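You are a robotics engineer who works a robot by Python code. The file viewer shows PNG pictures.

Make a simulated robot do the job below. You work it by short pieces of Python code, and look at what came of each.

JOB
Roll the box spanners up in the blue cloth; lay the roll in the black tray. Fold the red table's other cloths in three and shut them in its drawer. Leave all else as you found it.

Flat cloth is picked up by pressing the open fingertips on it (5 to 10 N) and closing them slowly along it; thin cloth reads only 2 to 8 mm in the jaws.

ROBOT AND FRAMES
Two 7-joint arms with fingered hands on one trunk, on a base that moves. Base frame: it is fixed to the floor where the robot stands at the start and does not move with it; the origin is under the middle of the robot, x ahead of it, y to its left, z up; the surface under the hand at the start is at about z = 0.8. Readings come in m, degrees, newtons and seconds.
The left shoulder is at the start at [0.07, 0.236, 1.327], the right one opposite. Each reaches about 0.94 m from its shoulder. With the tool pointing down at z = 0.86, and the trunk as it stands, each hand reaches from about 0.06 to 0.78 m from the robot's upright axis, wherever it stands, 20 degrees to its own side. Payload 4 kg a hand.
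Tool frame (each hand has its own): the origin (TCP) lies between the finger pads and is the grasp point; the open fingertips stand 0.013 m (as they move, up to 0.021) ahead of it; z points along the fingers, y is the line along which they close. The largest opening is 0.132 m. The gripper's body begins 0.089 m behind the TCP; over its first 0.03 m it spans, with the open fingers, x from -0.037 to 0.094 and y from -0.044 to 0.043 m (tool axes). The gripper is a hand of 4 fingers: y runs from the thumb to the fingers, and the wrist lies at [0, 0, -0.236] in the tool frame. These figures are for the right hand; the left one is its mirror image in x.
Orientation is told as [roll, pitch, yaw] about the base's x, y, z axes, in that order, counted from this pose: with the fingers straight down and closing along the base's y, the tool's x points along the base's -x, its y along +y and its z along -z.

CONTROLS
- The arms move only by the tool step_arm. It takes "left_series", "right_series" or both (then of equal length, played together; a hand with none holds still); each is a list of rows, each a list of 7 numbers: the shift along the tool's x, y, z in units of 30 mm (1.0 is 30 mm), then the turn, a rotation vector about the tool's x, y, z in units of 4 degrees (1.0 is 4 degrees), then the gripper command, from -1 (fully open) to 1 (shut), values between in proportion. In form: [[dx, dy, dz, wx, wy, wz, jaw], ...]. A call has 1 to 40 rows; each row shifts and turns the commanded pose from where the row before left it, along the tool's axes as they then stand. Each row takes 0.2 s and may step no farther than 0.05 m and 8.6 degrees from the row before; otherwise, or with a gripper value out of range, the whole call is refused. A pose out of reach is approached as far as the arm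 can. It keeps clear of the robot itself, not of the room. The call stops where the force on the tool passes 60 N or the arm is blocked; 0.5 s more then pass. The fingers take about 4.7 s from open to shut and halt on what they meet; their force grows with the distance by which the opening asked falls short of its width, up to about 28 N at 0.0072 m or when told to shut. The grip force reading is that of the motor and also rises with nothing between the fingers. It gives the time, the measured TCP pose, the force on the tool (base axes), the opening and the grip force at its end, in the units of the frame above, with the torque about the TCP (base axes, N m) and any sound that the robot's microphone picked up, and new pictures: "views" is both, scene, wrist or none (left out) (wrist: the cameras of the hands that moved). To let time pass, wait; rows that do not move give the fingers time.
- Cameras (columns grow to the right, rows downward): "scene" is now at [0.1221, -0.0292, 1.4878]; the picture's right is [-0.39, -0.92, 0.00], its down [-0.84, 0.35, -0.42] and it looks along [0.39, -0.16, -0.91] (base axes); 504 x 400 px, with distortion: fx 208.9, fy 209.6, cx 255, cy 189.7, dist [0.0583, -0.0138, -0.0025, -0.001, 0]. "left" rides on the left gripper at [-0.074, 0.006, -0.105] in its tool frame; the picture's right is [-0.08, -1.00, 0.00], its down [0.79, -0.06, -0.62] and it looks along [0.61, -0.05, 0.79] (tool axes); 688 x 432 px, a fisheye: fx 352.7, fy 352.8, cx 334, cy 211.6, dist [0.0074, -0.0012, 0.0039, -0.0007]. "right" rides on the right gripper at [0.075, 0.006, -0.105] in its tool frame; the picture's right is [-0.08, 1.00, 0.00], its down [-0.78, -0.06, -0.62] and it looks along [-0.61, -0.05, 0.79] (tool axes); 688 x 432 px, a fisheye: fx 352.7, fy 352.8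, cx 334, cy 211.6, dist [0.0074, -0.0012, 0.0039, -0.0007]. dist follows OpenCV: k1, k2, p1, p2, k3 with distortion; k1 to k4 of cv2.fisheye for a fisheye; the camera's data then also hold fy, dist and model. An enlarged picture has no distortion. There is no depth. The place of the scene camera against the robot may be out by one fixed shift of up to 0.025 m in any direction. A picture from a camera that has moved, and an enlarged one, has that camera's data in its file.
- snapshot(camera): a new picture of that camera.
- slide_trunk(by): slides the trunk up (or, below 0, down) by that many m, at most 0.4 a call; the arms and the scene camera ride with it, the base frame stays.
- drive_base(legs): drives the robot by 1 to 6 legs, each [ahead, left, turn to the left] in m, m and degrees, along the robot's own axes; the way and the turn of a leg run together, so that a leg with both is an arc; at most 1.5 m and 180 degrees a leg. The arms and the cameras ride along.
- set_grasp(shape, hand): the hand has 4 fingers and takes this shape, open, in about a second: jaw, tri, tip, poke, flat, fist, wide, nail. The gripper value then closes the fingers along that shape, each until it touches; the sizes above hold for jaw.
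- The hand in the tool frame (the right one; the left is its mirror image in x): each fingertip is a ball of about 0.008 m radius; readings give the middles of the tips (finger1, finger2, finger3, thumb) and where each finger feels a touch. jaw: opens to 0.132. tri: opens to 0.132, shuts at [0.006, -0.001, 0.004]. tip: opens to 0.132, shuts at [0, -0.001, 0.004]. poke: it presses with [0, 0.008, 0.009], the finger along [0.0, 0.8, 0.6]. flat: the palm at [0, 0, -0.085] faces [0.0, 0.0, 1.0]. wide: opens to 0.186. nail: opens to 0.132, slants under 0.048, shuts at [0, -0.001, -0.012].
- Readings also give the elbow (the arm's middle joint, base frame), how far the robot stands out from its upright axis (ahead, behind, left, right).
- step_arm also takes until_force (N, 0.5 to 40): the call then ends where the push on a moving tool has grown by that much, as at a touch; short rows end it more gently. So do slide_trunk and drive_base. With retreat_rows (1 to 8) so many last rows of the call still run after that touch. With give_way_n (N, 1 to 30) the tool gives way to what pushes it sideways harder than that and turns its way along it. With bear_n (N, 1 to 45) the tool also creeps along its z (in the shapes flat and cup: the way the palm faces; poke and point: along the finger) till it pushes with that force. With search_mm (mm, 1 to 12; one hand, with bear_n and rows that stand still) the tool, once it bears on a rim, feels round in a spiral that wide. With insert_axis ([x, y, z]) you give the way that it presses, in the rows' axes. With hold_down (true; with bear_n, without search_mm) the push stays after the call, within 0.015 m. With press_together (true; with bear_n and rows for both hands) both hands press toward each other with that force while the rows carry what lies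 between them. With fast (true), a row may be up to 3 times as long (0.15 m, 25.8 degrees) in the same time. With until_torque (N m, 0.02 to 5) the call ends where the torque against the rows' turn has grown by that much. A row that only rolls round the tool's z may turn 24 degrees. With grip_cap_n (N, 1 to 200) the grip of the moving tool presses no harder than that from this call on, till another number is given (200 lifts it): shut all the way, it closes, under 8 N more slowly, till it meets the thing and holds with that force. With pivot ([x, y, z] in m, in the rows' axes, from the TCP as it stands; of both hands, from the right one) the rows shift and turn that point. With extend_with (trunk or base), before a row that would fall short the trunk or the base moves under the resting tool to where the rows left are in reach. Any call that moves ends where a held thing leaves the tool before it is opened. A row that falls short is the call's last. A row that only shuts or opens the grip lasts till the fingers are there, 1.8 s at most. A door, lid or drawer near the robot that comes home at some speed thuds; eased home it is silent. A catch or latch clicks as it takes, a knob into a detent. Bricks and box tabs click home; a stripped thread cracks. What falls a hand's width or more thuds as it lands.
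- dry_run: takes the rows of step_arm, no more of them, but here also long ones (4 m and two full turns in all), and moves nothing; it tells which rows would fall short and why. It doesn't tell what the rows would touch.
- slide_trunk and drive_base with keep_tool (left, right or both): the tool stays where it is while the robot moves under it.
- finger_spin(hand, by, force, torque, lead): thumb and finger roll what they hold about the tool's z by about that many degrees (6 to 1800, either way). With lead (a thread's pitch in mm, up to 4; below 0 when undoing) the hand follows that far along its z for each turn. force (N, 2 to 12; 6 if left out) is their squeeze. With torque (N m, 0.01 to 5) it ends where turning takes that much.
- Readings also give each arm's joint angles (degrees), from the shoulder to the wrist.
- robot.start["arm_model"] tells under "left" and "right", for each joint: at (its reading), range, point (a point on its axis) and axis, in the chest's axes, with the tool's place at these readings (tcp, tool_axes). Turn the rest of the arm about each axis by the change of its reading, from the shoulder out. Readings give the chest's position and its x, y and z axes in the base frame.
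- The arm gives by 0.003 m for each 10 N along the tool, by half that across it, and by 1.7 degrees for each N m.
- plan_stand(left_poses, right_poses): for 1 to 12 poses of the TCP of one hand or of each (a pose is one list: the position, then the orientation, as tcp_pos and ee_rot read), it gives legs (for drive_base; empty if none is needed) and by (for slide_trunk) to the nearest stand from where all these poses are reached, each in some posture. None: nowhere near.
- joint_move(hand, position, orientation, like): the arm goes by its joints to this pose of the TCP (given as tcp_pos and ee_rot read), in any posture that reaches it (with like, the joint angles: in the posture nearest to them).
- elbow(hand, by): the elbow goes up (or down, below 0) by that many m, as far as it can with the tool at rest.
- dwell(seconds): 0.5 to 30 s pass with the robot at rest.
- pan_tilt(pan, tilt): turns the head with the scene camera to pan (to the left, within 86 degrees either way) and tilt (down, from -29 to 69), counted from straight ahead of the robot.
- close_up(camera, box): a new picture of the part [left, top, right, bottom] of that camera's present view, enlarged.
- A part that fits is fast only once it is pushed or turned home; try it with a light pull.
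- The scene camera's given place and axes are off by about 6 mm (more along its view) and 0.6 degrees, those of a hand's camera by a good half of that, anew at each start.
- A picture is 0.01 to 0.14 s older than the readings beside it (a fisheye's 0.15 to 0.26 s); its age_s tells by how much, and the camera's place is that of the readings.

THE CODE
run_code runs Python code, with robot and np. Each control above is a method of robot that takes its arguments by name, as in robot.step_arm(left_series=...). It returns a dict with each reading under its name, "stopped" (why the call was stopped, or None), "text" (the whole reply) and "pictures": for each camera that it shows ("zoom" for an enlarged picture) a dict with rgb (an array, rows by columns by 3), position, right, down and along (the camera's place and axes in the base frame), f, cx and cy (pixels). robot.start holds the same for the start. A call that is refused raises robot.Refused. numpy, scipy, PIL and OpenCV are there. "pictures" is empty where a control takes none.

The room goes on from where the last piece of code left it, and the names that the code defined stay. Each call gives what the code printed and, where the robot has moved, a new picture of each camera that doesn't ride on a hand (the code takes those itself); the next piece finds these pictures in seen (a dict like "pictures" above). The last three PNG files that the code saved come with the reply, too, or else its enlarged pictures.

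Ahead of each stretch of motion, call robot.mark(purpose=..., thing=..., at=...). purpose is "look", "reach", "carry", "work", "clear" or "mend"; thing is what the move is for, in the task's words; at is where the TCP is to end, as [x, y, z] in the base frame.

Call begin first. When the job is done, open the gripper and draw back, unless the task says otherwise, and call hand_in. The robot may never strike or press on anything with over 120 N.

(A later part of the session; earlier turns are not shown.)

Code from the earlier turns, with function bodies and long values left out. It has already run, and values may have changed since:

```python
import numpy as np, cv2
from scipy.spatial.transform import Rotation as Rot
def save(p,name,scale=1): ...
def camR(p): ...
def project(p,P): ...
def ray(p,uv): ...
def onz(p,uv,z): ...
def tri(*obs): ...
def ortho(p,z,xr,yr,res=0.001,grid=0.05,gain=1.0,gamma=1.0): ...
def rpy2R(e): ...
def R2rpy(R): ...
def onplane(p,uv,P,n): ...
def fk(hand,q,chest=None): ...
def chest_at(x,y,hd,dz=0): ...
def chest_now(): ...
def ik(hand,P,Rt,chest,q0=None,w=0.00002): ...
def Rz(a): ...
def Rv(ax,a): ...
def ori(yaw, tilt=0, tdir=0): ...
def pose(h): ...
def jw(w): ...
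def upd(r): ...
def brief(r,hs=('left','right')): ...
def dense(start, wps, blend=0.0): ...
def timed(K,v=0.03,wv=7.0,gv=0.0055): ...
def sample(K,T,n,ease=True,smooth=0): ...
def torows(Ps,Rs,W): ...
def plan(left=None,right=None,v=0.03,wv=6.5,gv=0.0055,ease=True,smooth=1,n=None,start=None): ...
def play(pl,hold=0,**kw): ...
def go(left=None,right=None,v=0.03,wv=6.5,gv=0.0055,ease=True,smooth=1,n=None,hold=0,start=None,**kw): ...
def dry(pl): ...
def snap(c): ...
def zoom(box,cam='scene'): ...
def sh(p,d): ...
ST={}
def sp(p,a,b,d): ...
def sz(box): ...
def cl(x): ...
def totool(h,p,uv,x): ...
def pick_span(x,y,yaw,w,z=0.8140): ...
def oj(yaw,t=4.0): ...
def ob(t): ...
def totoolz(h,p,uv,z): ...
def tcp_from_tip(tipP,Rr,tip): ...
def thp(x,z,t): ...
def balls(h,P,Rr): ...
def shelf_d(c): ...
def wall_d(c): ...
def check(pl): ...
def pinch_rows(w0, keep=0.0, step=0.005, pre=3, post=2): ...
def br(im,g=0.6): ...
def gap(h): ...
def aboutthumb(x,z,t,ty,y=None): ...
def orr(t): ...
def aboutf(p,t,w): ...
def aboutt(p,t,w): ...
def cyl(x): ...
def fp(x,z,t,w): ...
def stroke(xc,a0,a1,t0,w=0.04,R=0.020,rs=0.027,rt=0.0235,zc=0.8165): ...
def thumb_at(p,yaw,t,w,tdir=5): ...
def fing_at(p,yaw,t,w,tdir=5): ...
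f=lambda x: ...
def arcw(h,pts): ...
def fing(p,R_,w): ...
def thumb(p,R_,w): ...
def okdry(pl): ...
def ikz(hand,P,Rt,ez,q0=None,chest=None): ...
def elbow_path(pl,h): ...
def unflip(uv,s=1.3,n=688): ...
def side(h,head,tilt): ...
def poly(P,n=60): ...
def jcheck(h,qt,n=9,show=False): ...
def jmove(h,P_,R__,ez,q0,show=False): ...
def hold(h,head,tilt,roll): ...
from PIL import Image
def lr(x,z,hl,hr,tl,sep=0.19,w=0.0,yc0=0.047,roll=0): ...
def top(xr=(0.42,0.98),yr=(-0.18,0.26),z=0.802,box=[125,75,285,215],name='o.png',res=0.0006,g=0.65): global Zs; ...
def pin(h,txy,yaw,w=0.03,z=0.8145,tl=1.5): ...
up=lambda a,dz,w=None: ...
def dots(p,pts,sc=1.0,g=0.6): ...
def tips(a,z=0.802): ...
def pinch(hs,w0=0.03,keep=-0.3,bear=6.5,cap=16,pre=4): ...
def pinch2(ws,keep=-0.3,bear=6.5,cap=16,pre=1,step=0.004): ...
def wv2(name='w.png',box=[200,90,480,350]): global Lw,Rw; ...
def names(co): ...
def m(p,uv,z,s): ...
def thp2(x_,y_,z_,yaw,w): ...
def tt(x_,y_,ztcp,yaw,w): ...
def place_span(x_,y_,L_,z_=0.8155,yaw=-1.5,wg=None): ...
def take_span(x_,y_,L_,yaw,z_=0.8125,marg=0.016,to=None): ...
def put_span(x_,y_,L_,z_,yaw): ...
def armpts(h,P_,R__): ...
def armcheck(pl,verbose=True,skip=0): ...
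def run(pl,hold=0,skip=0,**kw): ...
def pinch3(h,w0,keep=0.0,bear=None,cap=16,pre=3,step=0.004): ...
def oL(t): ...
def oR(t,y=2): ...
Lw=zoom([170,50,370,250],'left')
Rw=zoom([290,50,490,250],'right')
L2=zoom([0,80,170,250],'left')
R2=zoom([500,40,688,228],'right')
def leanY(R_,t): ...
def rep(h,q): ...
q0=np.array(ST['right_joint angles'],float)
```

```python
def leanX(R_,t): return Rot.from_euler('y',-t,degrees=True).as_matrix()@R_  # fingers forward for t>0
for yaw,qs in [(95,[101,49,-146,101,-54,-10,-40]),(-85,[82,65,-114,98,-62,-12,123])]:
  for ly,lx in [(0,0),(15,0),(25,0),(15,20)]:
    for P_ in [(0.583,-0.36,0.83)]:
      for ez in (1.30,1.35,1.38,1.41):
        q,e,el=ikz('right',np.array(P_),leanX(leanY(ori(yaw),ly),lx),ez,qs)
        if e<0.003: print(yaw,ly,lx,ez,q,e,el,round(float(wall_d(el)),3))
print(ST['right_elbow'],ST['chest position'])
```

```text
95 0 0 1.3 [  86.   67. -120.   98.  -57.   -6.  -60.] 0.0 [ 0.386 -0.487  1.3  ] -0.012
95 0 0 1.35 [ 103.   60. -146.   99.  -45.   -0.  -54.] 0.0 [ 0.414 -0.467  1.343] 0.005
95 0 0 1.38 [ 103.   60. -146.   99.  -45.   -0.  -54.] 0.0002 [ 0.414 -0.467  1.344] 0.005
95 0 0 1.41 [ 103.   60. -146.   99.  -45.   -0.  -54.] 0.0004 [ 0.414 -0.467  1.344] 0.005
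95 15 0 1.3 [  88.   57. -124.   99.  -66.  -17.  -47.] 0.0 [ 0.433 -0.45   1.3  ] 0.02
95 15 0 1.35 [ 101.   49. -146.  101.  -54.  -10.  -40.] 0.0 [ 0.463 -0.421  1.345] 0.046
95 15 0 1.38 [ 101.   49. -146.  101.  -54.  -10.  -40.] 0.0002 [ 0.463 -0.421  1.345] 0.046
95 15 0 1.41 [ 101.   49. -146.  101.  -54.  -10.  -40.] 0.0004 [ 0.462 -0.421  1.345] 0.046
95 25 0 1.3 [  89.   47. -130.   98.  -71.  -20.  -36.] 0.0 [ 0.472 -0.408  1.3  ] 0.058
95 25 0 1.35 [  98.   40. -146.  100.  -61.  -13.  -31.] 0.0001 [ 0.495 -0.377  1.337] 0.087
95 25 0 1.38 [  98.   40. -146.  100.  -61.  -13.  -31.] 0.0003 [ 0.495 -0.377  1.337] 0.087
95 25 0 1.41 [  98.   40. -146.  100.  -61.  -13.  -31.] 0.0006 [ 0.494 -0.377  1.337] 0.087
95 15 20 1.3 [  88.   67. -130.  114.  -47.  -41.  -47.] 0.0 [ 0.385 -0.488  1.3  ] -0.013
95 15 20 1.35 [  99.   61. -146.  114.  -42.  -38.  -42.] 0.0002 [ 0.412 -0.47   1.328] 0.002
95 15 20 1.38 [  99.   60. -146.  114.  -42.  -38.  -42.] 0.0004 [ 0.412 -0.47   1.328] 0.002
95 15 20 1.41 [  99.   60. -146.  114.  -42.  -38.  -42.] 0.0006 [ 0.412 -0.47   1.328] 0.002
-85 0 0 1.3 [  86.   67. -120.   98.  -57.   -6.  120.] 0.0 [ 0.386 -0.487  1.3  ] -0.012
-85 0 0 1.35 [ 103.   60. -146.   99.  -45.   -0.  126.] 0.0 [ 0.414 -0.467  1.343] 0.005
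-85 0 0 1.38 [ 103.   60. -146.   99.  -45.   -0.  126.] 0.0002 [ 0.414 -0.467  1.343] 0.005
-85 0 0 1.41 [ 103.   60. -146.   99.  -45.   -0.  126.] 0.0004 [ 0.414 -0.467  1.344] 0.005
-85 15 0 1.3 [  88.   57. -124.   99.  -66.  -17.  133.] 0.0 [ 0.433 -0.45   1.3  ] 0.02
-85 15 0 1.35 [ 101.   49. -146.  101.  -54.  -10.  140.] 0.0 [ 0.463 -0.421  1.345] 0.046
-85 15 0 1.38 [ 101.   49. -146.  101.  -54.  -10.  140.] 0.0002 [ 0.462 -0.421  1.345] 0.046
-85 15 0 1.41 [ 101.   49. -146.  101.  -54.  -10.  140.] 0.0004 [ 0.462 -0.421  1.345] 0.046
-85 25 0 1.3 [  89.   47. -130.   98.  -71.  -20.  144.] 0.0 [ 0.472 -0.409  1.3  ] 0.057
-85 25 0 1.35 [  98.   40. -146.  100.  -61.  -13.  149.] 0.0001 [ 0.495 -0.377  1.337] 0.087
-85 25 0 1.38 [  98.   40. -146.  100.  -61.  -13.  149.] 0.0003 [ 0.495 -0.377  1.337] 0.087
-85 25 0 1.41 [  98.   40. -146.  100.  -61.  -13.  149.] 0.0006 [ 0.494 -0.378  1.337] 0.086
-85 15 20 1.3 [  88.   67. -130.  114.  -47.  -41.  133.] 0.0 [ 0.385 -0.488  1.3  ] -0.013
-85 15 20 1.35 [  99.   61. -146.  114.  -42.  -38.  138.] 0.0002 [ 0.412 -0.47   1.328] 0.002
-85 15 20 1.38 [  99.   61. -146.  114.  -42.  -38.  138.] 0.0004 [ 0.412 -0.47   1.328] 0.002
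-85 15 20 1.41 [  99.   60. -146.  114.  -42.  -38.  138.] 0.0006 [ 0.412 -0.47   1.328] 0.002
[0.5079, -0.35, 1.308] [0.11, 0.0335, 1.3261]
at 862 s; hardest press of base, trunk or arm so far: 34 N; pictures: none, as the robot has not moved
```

```python
c0=chest_now(); print(c0, ST['stands out'])
def chest_at(dx=0,dy=0,dth=0,dz=0):
    p,A=c0; b=np.array([0.103,0.031,0]); Rz=Rot.from_euler('z',dth,degrees=True).as_matrix()
    return (b+Rz@(p-b)+np.array([dx,dy,dz]),Rz@A)
for dx,dy,dth,dz in [(0,0,0,0),(0,0,0,0.1),(0,0,-15,0),(0,0,-25,0),(-0.05,0,-15,0),(0,0.05,-20,0)]:
  ch=chest_at(dx,dy,dth,dz)
  for ly in (15,25,30):
    o=[]
    for ez in (1.22,1.28,1.41):
        q,e,el=ikz('right',np.array((0.583,-0.36,0.835)),leanY(ori(95),ly),ez+dz,[101,49,-146,101,-54,-10,-40],ch)
        o.append((round(float(wall_d(el)),3),int(q[2]),e))
    ql,e,ea,el=ik('left',np.array((0.565,-0.165,0.835)),leanY(ori(-265),ly-8),ch,np.array([87,24,-115,100,-70,-29,0.]),w=0.00005)
    print((dx,dy,dth,dz),ly,o,'| left',np.round(ql),round(e,4))
```

```text
(array([0.11  , 0.0335, 1.3261]), array([[ 0.9958, -0.0913,  0.0034],
       [ 0.0913,  0.9958,  0.    ],
       [-0.0034,  0.0003,  1.    ]])) [0.47, 0.29, 0.43, 0.5]
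(0, 0, 0, 0) 15 [(0.008, -80, 0.0001), (0.011, -112, 0.0), (0.045, -146, 0.0004)] | left [ 62. -22. -85.  47. -74. -26. -28.] 0.0041
(0, 0, 0, 0) 25 [(0.037, -106, 0.0005), (0.045, -119, 0.0), (0.085, -146, 0.0006)] | left [  74.  -16. -107.   62.  -56.   -3.  -13.] 0.0001
(0, 0, 0, 0) 30 [(0.06, -116, 0.0006), (0.068, -123, 0.0), (0.107, -146, 0.0007)] | left [  73.  -11. -106.   66.  -51.   -4.  -15.] 0.0001
(0, 0, 0, 0.1) 15 [(0.037, -109, 0.0), (0.078, -146, 0.0), (0.078, -146, 0.0011)] | left [ 35. -22. -53.  40. -45. -62. -81.] 0.0075
(0, 0, 0, 0.1) 25 [(0.076, -119, 0.0), (0.118, -146, 0.0001), (0.117, -146, 0.0014)] | left [  61.  -22. -111.   40.  -49.   -2.  -27.] 0.0003
(0, 0, 0, 0.1) 30 [(0.103, -125, 0.0), (0.141, -146, 0.0003), (0.139, -146, 0.0017)] | left [  63.  -18. -116.   48.  -41.    2.  -22.] 0.0001
(0, 0, -15, 0) 15 [(0.03, -91, 0.0), (0.036, -116, 0.0), (0.082, -146, 0.0005)] | left [  76.   -5. -105.   70.  -65.   -8.   -1.] 0.0
(0, 0, -15, 0) 25 [(0.061, -107, 0.0004), (0.072, -121, 0.0), (0.119, -146, 0.0007)] | left [  74.    5. -104.   80.  -55.  -11.   -4.] 0.0
(0, 0, -15, 0) 30 [(0.084, -115, 0.0005), (0.095, -125, 0.0), (0.138, -146, 0.0009)] | left [  73.    9. -104.   84.  -49.  -11.   -6.] 0.0
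(0, 0, -25, 0) 15 [(0.057, -94, 0.0), (0.065, -118, 0.0), (0.11, -146, 0.0007)] | left [  77.    9. -104.   82.  -65.  -11.    6.] 0.0
(0, 0, -25, 0) 25 [(0.088, -105, 0.0002), (0.103, -124, 0.0), (0.144, -146, 0.001)] | left [  75.   18. -104.   91.  -53.  -15.    2.] 0.0
(0, 0, -25, 0) 30 [(0.109, -113, 0.0003), (0.126, -128, 0.0), (0.162, -146, 0.0012)] | left [  74.   22. -105.   94.  -47.  -16.   -1.] 0.0
(-0.05, 0, -15, 0) 15 [(0.065, -90, 0.0), (0.072, -117, 0.0), (0.113, -146, 0.0007)] | left [  77.   -7. -107.   58.  -64.   -1.   -9.] 0.0001
(-0.05, 0, -15, 0) 25 [(0.094, -101, 0.0002), (0.109, -123, 0.0), (0.147, -146, 0.001)] | left [  76.    3. -105.   70.  -54.   -4.  -10.] 0.0
(-0.05, 0, -15, 0) 30 [(0.115, -109, 0.0003), (0.133, -128, 0.0), (0.165, -146, 0.0012)] | left [  74.    7. -104.   74.  -49.   -5.  -11.] 0.0
(0, 0.05, -20, 0) 15 [(0.074, -89, 0.0), (0.08, -116, 0.0), (0.118, -146, 0.0006)] | left [  76.   -7. -105.   64.  -65.   -7.    0.] 0.0001
(0, 0.05, -20, 0) 25 [(0.098, -99, 0.0001), (0.109, -122, 0.0), (0.149, -146, 0.0008)] | left [  74.    3. -103.   75.  -55.  -11.   -1.] 0.0
(0, 0.05, -20, 0) 30 [(0.114, -107, 0.0003), (0.129, -126, 0.0), (0.166, -146, 0.001)] | left [  73.    7. -103.   80.  -49.  -12.   -3.] 0.0
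at 862 s; hardest press of base, trunk or arm so far: 34 N; pictures: none, as the robot has not moved
```

```python
robot.mark(purpose='reach',thing='roll in the blue cloth',at=[0.605,-0.07,0.86])
pl=plan(left=[(np.array([0.58,0.155,0.86]),ori(-265),0.12)],right=[(np.array([0.606,-0.071,0.862]),ori(95),0.13)])
r=run(pl,hold=2,views='none'); brief(r)
a=snap('left'); b=snap('right')
Image.fromarray(np.vstack([br(a['rgb']),br(b['rgb'])])).save('w.png')
top(xr=(0.45,0.75),yr=(-0.15,0.25),box=[170,150,270,240],res=0.0004)
```

```text
rows 19 clear: shelf 0.166 wall 0.283 hands 0.133
left arm clear: shelf 0.144 wall 0.395 table 0.201 q [  93.   16. -124.   97.  -57.   -0.  -10.]
right arm clear: shelf 0.163 wall 0.047 table 0.203 q [  93.   27. -124.  100.  -58.   -2.  -18.]
t 866.3 stopped: None
left p [0.5798, 0.1547, 0.8594] rot [0.3, 0.2, 94.7] F [-0.1, 0.9, -1.0] w 0.117 gf 0.1 elb [0.487, 0.376, 1.3272] q [92.9, 16.1, -123.2, 97.1, -57.3, -0.9, -10.7]
right p [0.6053, -0.0709, 0.8616] rot [0.1, 0.1, 94.8] F [0.7, 0.0, 0.7] w 0.1285 gf 0.0 elb [0.5289, -0.2989, 1.327] q [93.1, 27.1, -123.0, 100.8, -58.4, -3.1, -17.5]
  | left_mean force: [-0.06, 0.85, -1.05]
  | right_mean force: [0.63, -0.03, 0.81]
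  | left joints allow a turn about the tool's z of: [170.0, -190.0]
  | right joints allow a turn about the tool's z of: [200.0, -160.0]
  | hardest press of base, trunk or arm so far: 34 N
  | stops so far: 2
at 866 s; hardest press of base, trunk or arm so far: 34 N; pictures: scene, w.png, o.png
```

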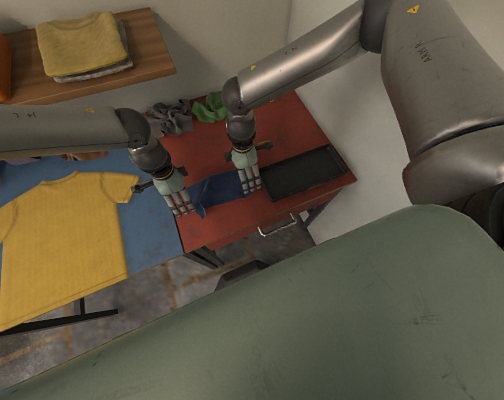

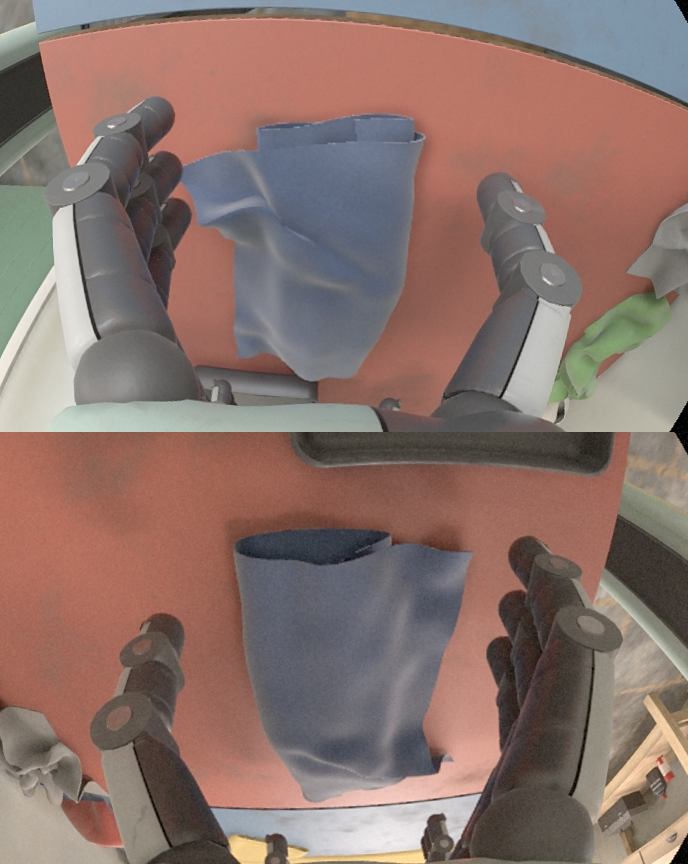

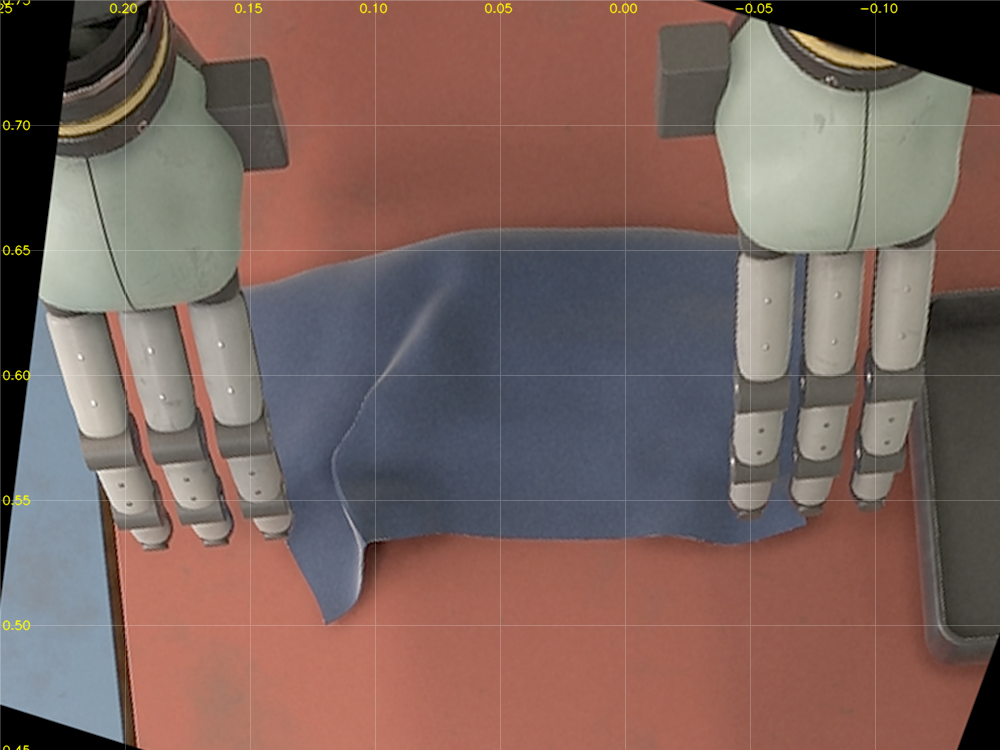

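```python
Lw=zoom([170,60,450,340],'left'); Rw=zoom([210,50,490,330],'right'); Image.fromarray(np.hstack([br(Lw['rgb']),br(Rw['rgb'])])).save('w.png')
for n,uv,z in [('inner near',(258,127),0.804),('inner far',(413,117),0.80),('outer far',(424,135),0.803),('outer edge@near',(258,151),0.81),('corner',(183,167),0.802),('outer mid',(340,143),0.808),('far side',(410,240),0.803)]:
    print('L',n,f(onz(a,uv,z)))
for n,uv,z in [('far',(234,545-432),0.807),('bottom edge',(310,529-432),0.803),('near fold',(391,536-432),0.806),('corner',(471,553-432),0.806),('outer mid',(320,564-432),0.82),('far side',(246,650-432),0.807)]:
    print('R',n,f(onz(b,uv,z)))
```

```text
L inner near [0.5417, 0.1503, 0.804]
L inner far [0.6181, 0.1665, 0.8]
L outer far [0.6256, 0.1591, 0.803]
L outer edge@near [0.5434, 0.1399, 0.81]
L corner [0.4983, 0.1196, 0.802]
L outer mid [0.5835, 0.1493, 0.808]
L far side [0.6389, 0.0874, 0.803]
R far [0.6549, -0.0829, 0.807]
R bottom edge [0.6172, -0.0886, 0.803]
R near fold [0.5781, -0.0865, 0.806]
R corner [0.5353, -0.0797, 0.806]
R outer mid [0.612, -0.0775, 0.82]
R far side [0.6578, -0.0164, 0.807]
at 866 s; hardest press of base, trunk or arm so far: 34 N; pictures: w.png
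```

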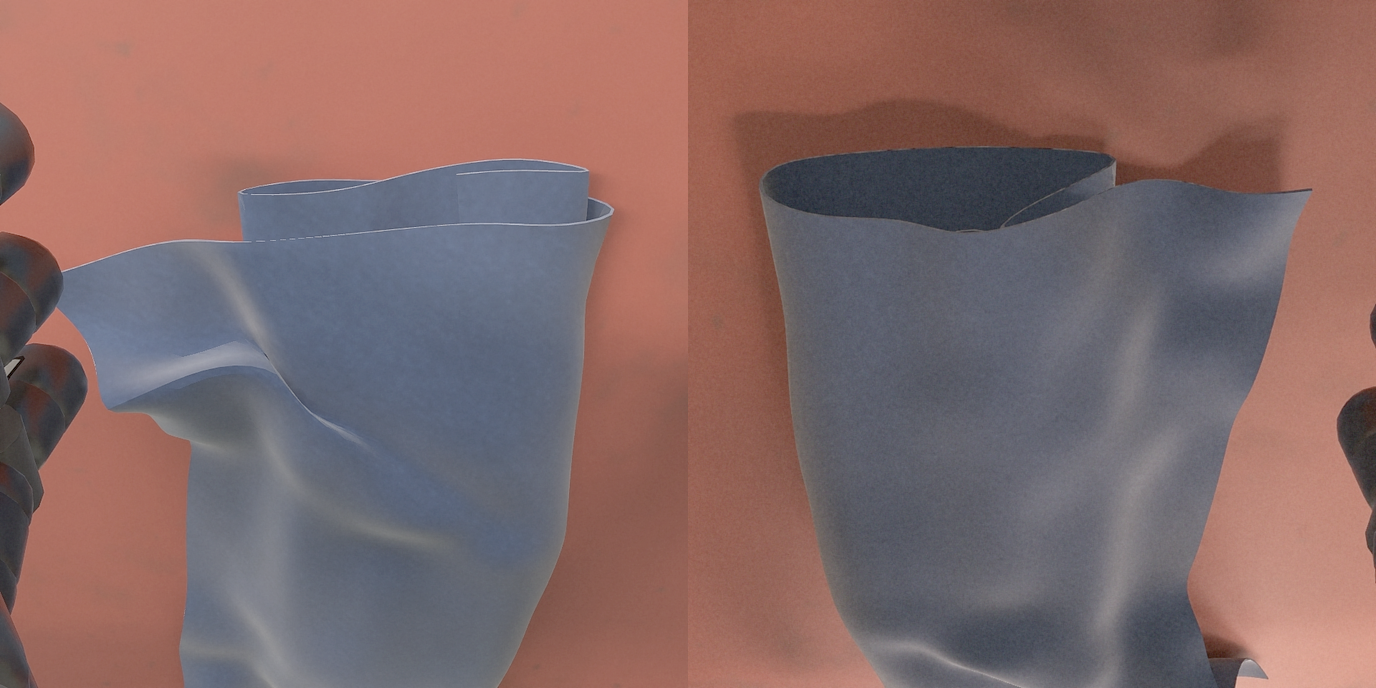

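```python
aL=(np.array([0.592,0.141,0.8135]),ori(-262),0.114); aR=(np.array([0.608,-0.067,0.8175]),ori(93),0.114)
print([f(t) for t in tips(aL)],[f(t) for t in tips(aR)])
robot.mark(purpose='reach',thing='roll in the blue cloth',at=aR[0].tolist())
pl=plan(left=[up(aL,0.015),aL],right=[up(aR,0.015),aR],v=0.012)
r=run(pl,hold=2,views='none'); brief(r)
wv2(box=[130,20,540,430])
```

```text
[[0.6579, 0.1503, 0.802], [0.5286, 0.1321, 0.802], [0.5318, 0.1093, 0.802], [0.5254, 0.1549, 0.802]] [[0.6744, -0.0635, 0.802], [0.5441, -0.0703, 0.802], [0.5453, -0.0933, 0.802], [0.5429, -0.0474, 0.802]]
rows 7 clear: shelf 0.161 wall 0.284 hands 0.115
left arm clear: shelf 0.127 wall 0.383 table 0.155 q [  87.   11. -125.   87.  -55.   -1.  -11.]
right arm clear: shelf 0.152 wall 0.102 table 0.159 q [  88.   24. -124.   94.  -55.   -5.  -19.]
t 868.5 stopped: None
left p [0.5925, 0.1411, 0.8131] rot [-0.3, 0.0, 98.0] F [-0.2, 0.6, -0.7] w 0.1145 gf 0.1 elb [0.4929, 0.3489, 1.294] q [87.0, 11.4, -125.0, 88.0, -54.2, -2.3, -10.3]
right p [0.6079, -0.0676, 0.8174] rot [-0.1, -0.2, 93.3] F [0.7, -0.3, 1.1] w 0.1127 gf 0.0 elb [0.532, -0.286, 1.2989] q [87.6, 24.6, -124.7, 94.8, -54.3, -5.2, -18.8]
  | left_mean force: [0.06, 0.65, -0.76]
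  | right_mean force: [0.75, -0.1, 0.76]
  | left joints allow a turn about the tool's z of: [170.0, -200.0]
  | right joints allow a turn about the tool's z of: [200.0, -160.0]
  | hardest press of base, trunk or arm so far: 34 N
  | stops so far: 2
at 869 s; hardest press of base, trunk or arm so far: 34 N; pictures: scene, w.png
```

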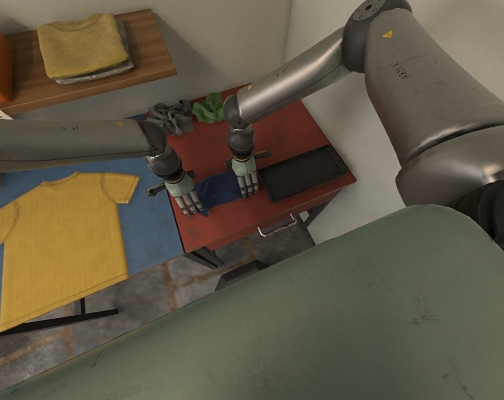

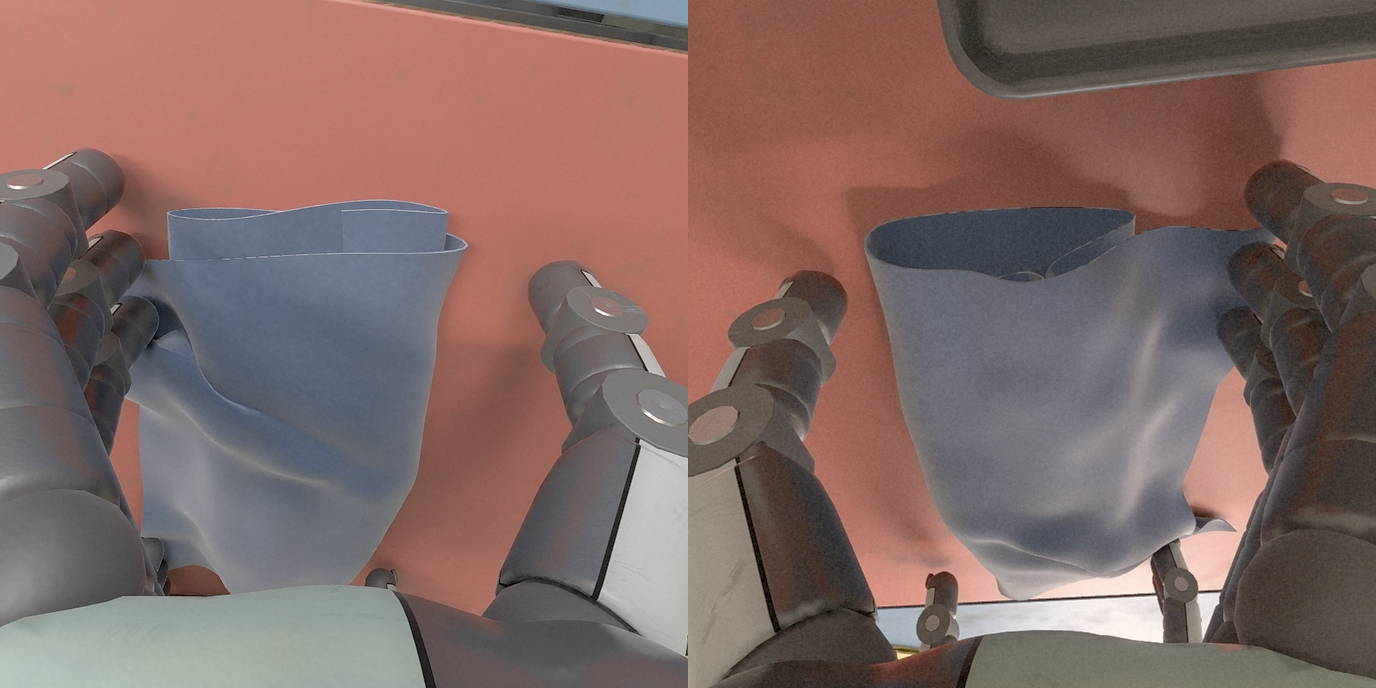

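```python
Z1=zoom([290,140,390,240],'right'); Image.fromarray(br(Z1['rgb'],0.45)).save('w.png')
for z in (0.812,0.818,0.824): print(f(onz(Rw,(1020-688,273),z)))
```

```text
[0.6109, -0.0718, 0.812]
[0.6107, -0.0757, 0.818]
[0.6104, -0.0796, 0.824]
at 869 s; hardest press of base, trunk or arm so far: 34 N; pictures: w.png
```

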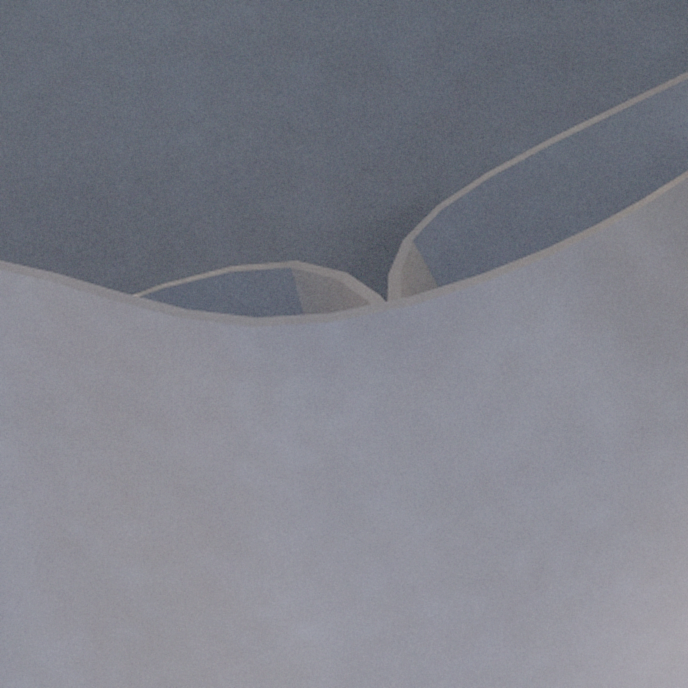

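```python
robot.mark(purpose='reach',thing='roll in the blue cloth',at=aR[0].tolist())
r=pinch2({'left':0.114,'right':0.114},keep=0.0,bear=5.0,cap=20,pre=2,step=0.0055)
print(r['stopped'])
wv2(box=[130,20,540,430])
top(xr=(0.45,0.75),yr=(-0.15,0.25),box=[170,150,270,240],res=0.0004)
```

```text
t 885.8 stopped: None
left p [0.5928, 0.1408, 0.8102] rot [-0.1, 0.1, 98.1] F [0.0, 1.8, 6.9] w 0.0032 gf 19.7 elb [0.4921, 0.3491, 1.2912] q [86.4, 11.4, -124.8, 87.0, -54.3, -2.1, -11.0]
right p [0.6087, -0.0672, 0.8136] rot [-0.1, -0.2, 93.3] F [0.8, -0.9, 6.1] w 0.0043 gf 20.6 elb [0.532, -0.2839, 1.2951] q [86.9, 24.4, -124.6, 93.8, -54.1, -5.2, -19.5]
  | left_mean force: [-0.75, 0.97, 4.85]
  | left_touch: [-, [0.0012, 0.0107, 0.0137], -, -]
  | right_mean force: [0.21, -0.39, 4.63]
  | left joints allow a turn about the tool's z of: [170.0, -200.0]
  | right joints allow a turn about the tool's z of: [200.0, -160.0]
  | hardest press of base, trunk or arm so far: 34 N
  | stops so far: 2
{'left': 0.0164, 'right': 0.0192}
None
at 886 s; hardest press of base, trunk or arm so far: 34 N; pictures: scene, w.png, o.png
```

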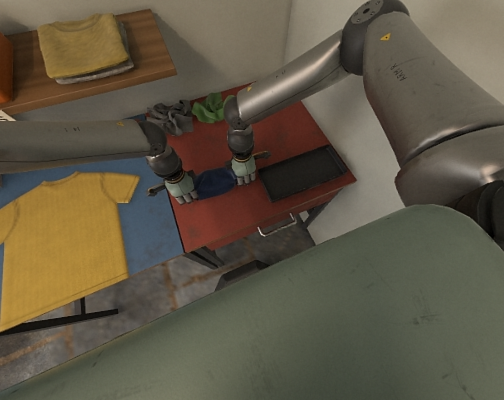

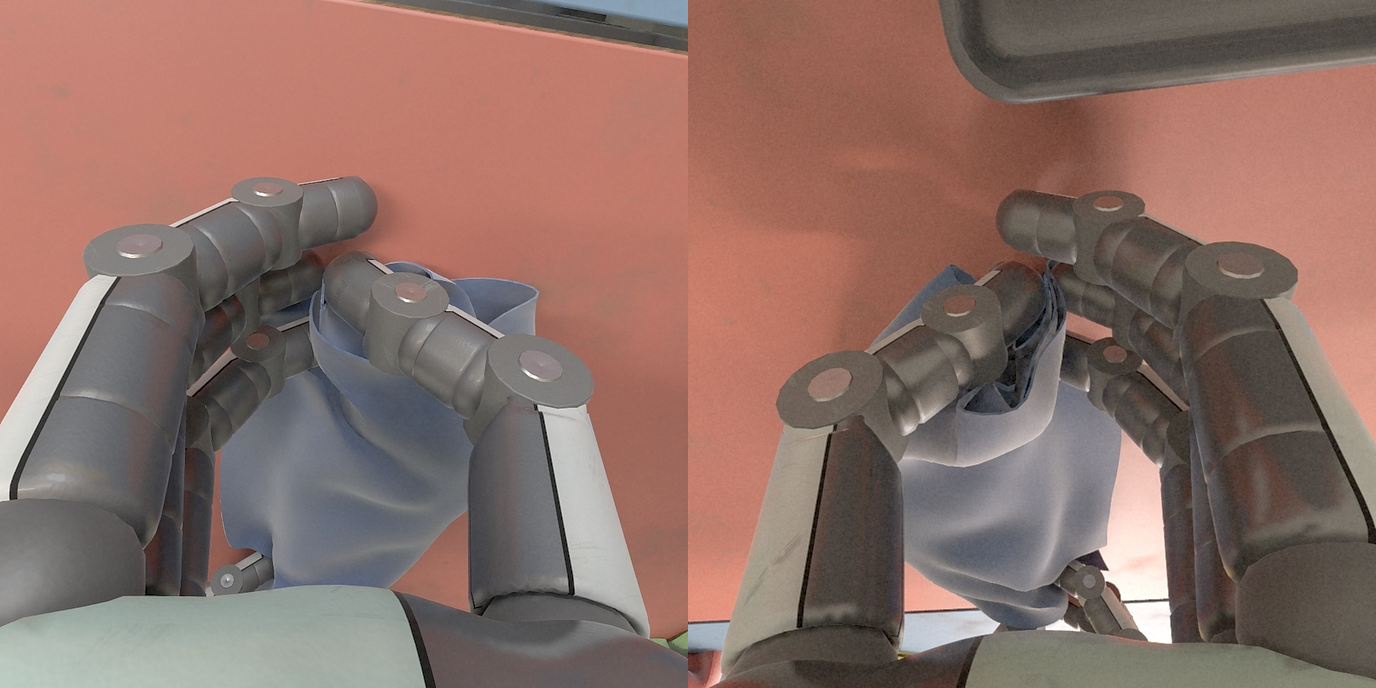

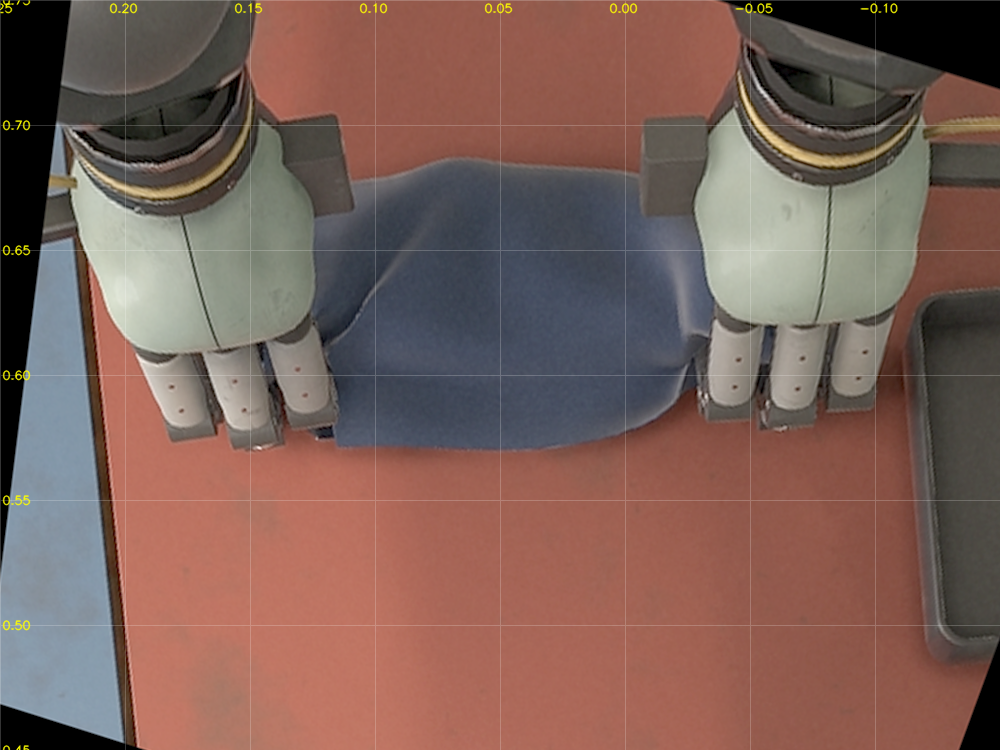

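```python
wv2(box=[280,130,460,310])
Z1=zoom([270,140,400,270],'right'); Image.fromarray(br(Z1['rgb'],0.45)).save('w2.png')
print(ST['left_fingertips'],ST['right_fingertips'])
```

```text
[[-0.0233, -0.001, 0.0011], [-0.0002, 0.0125, 0.0053], [0.0229, 0.004, 0.0029], [-0.0003, -0.0031, 0.0001]] [[0.0224, 0.0007, 0.0011], [0.0002, 0.0126, 0.004], [-0.0236, 0.0049, 0.002], [0.0006, -0.0063, 0.0009]]
at 886 s; hardest press of base, trunk or arm so far: 34 N; pictures: w.png, w2.png
```

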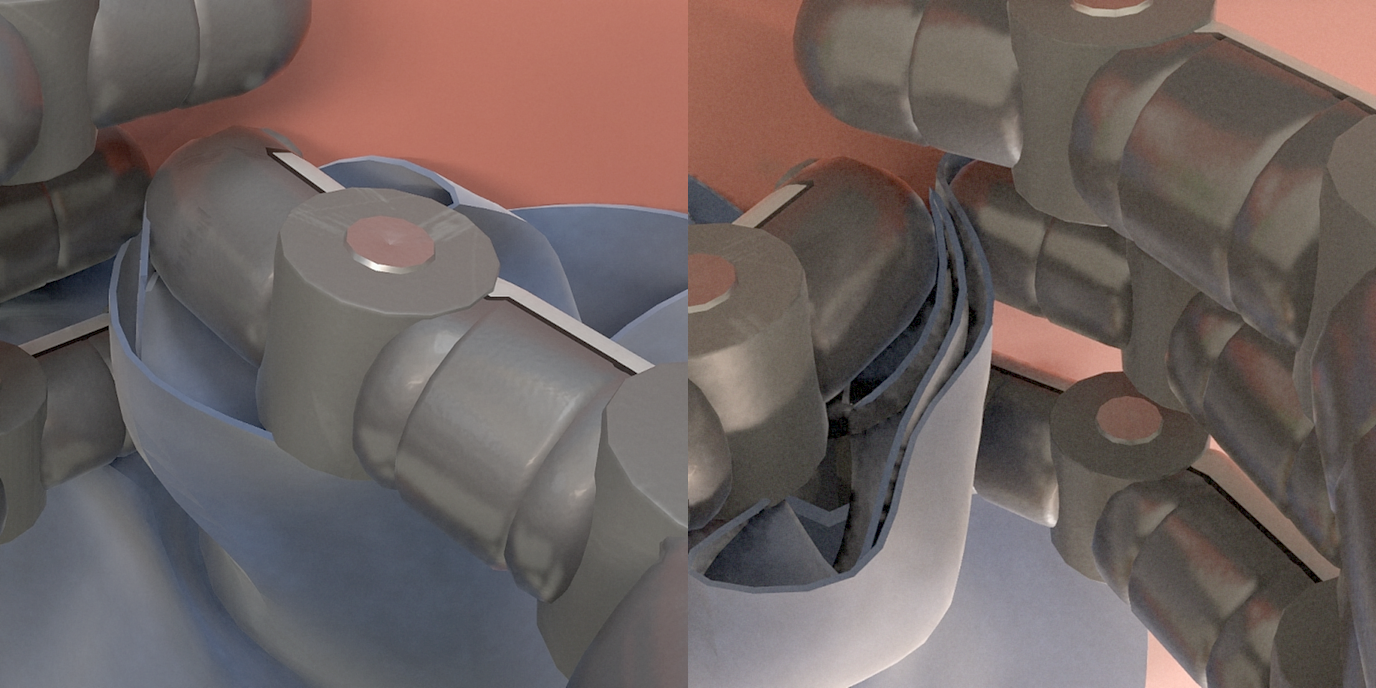

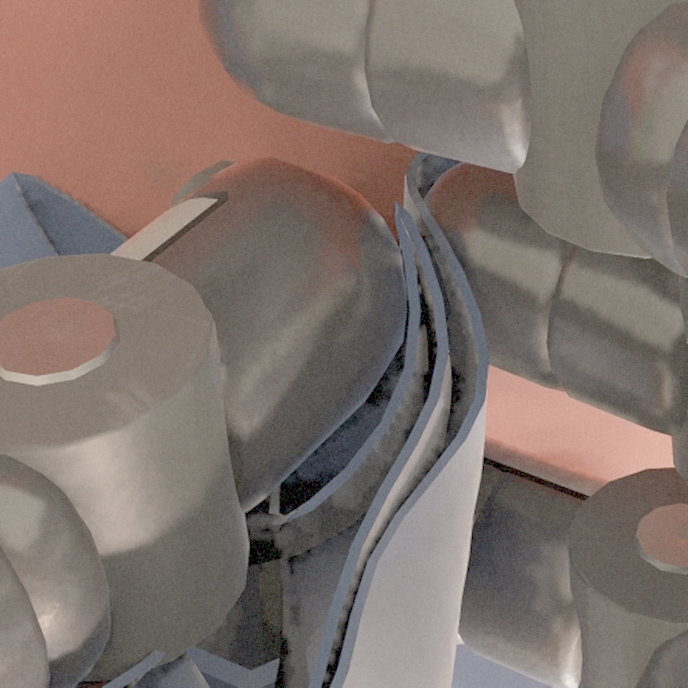

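```python
pl_,Rl_=pose('left'); pr_,Rr_=pose('right')
robot.mark(purpose='carry',thing='roll in the blue cloth',at=[0.632,-0.06,0.85])
pl=plan(left=[(np.array([0.616,0.137,0.846]),ori(-263),0.0)],right=[(np.array([0.632,-0.059,0.85]),ori(94),0.0)],v=0.006)
r=run(pl,hold=2,views='none'); brief(r); print(gap('left'),gap('right'))
wv2(box=[180,60,540,420])
top(xr=(0.5,0.8),yr=(-0.15,0.25),box=[170,140,270,230],res=0.0004)
```

```text
rows 10 clear: shelf 0.134 wall 0.287 hands 0.103
left arm clear: shelf 0.112 wall 0.365 table 0.152 q [  90.   10. -123.   85.  -57.    3.  -13.]
right arm clear: shelf 0.135 wall 0.117 table 0.155 q [  91.   23. -123.   92.  -57.   -0.  -21.]
t 889.2 stopped: None
left p [0.616, 0.1371, 0.8433] rot [0.1, -0.1, 97.0] F [0.1, 0.7, -2.2] w 0.0 gf 19.6 elb [0.4951, 0.3449, 1.312] q [89.7, 10.7, -122.9, 85.6, -57.1, 2.0, -12.7]
right p [0.6313, -0.059, 0.8482] rot [0.0, -0.2, 93.8] F [0.4, 0.0, 0.0] w 0.0 gf 19.9 elb [0.5351, -0.2801, 1.316] q [90.4, 23.8, -122.5, 92.8, -57.4, -1.3, -20.0]
  | left_mean force: [0.11, 0.66, -2.23]
  | right_mean force: [0.47, 0.2, -0.1]
  | left joints allow a turn about the tool's z of: [170.0, -200.0]
  | right joints allow a turn about the tool's z of: [200.0, -160.0]
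  | hardest press of base, trunk or arm so far: 34 N
  | stops so far: 2
0.0183 0.0161
at 889 s; hardest press of base, trunk or arm so far: 34 N; pictures: scene, w.png, o.png
```

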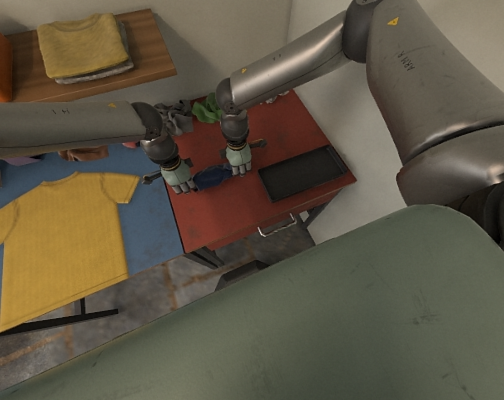

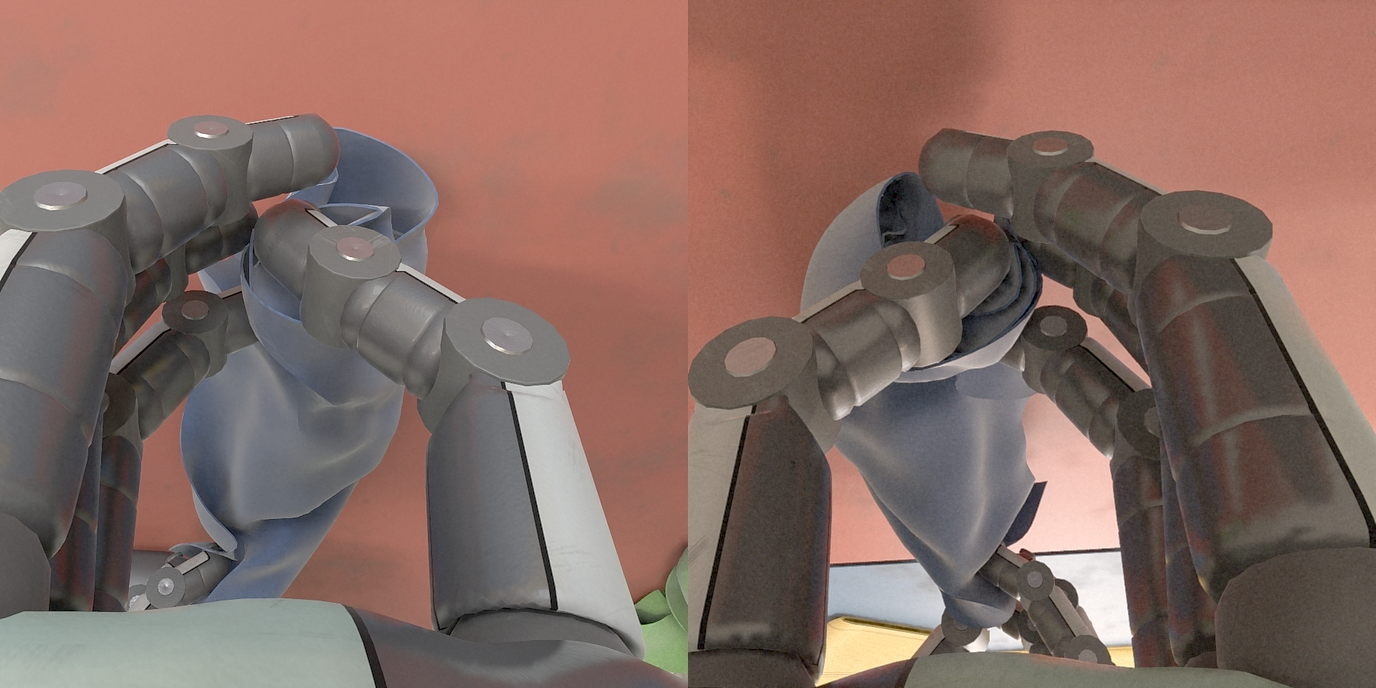

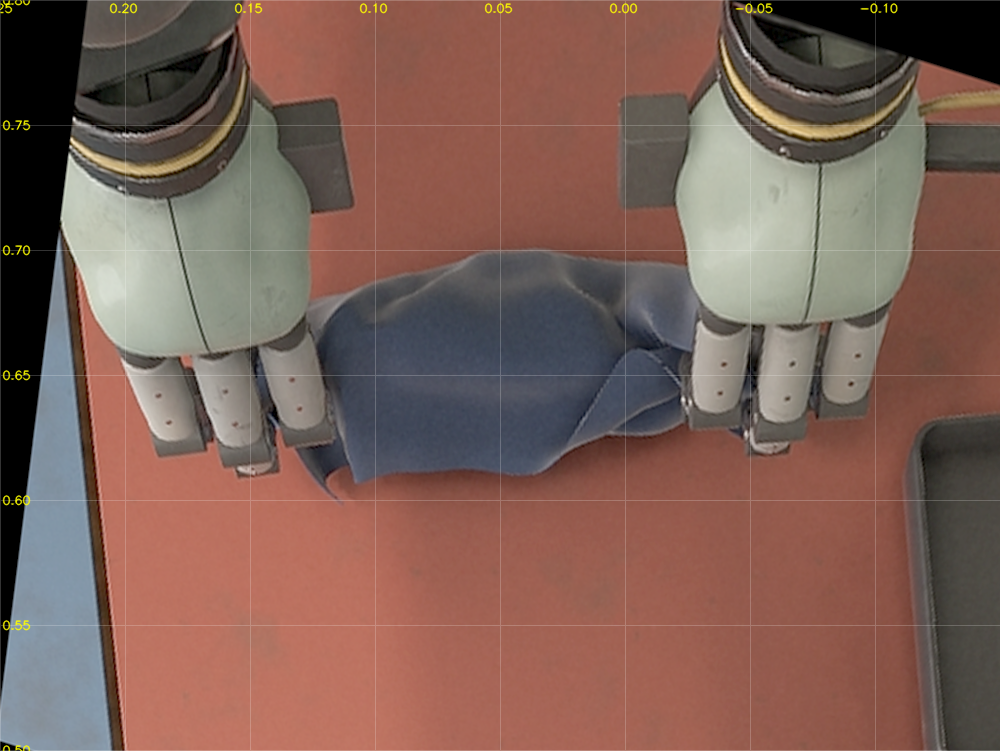

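```python
robot.mark(purpose='carry',thing='roll in the blue cloth',at=[0.632,-0.062,0.895])
pl=plan(left=[(np.array([0.616,0.134,0.891]),ori(-263),0.0)],right=[(np.array([0.632,-0.062,0.895]),ori(94),0.0)],v=0.007)
r=run(pl,hold=2,views='none'); brief(r); print(gap('left'),gap('right'))
wv2(box=[180,60,540,420])
top(xr=(0.5,0.8),yr=(-0.15,0.25),box=[170,130,270,220],res=0.0004)
```

```text
rows 9 clear: shelf 0.132 wall 0.290 hands 0.103
left arm clear: shelf 0.110 wall 0.364 table 0.185 q [  94.   12. -120.   90.  -61.    4.  -11.]
right arm clear: shelf 0.135 wall 0.109 table 0.190 q [  95.   26. -121.   97.  -61.    1.  -19.]
t 891.8 stopped: None
left p [0.6153, 0.1339, 0.8903] rot [0.1, -0.1, 97.0] F [0.0, 0.4, -3.1] w 0.0 gf 20.4 elb [0.493, 0.3529, 1.3409] q [94.3, 12.3, -119.9, 90.3, -61.1, 3.9, -10.4]
right p [0.6327, -0.0623, 0.8942] rot [0.2, 0.2, 93.7] F [0.4, 0.1, -1.0] w 0.0 gf 20.0 elb [0.532, -0.2909, 1.344] q [95.1, 25.7, -120.2, 96.9, -61.9, 1.2, -18.2]
  | left_mean force: [0.07, 0.52, -3.21]
  | right_mean force: [0.55, 0.25, -0.92]
  | left joints allow a turn about the tool's z of: [170.0, -190.0]
  | right joints allow a turn about the tool's z of: [200.0, -160.0]
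  | hardest press of base, trunk or arm so far: 34 N
  | stops so far: 2
0.0183 0.0176
at 893 s; hardest press of base, trunk or arm so far: 34 N; pictures: scene, w.png, o.png
```

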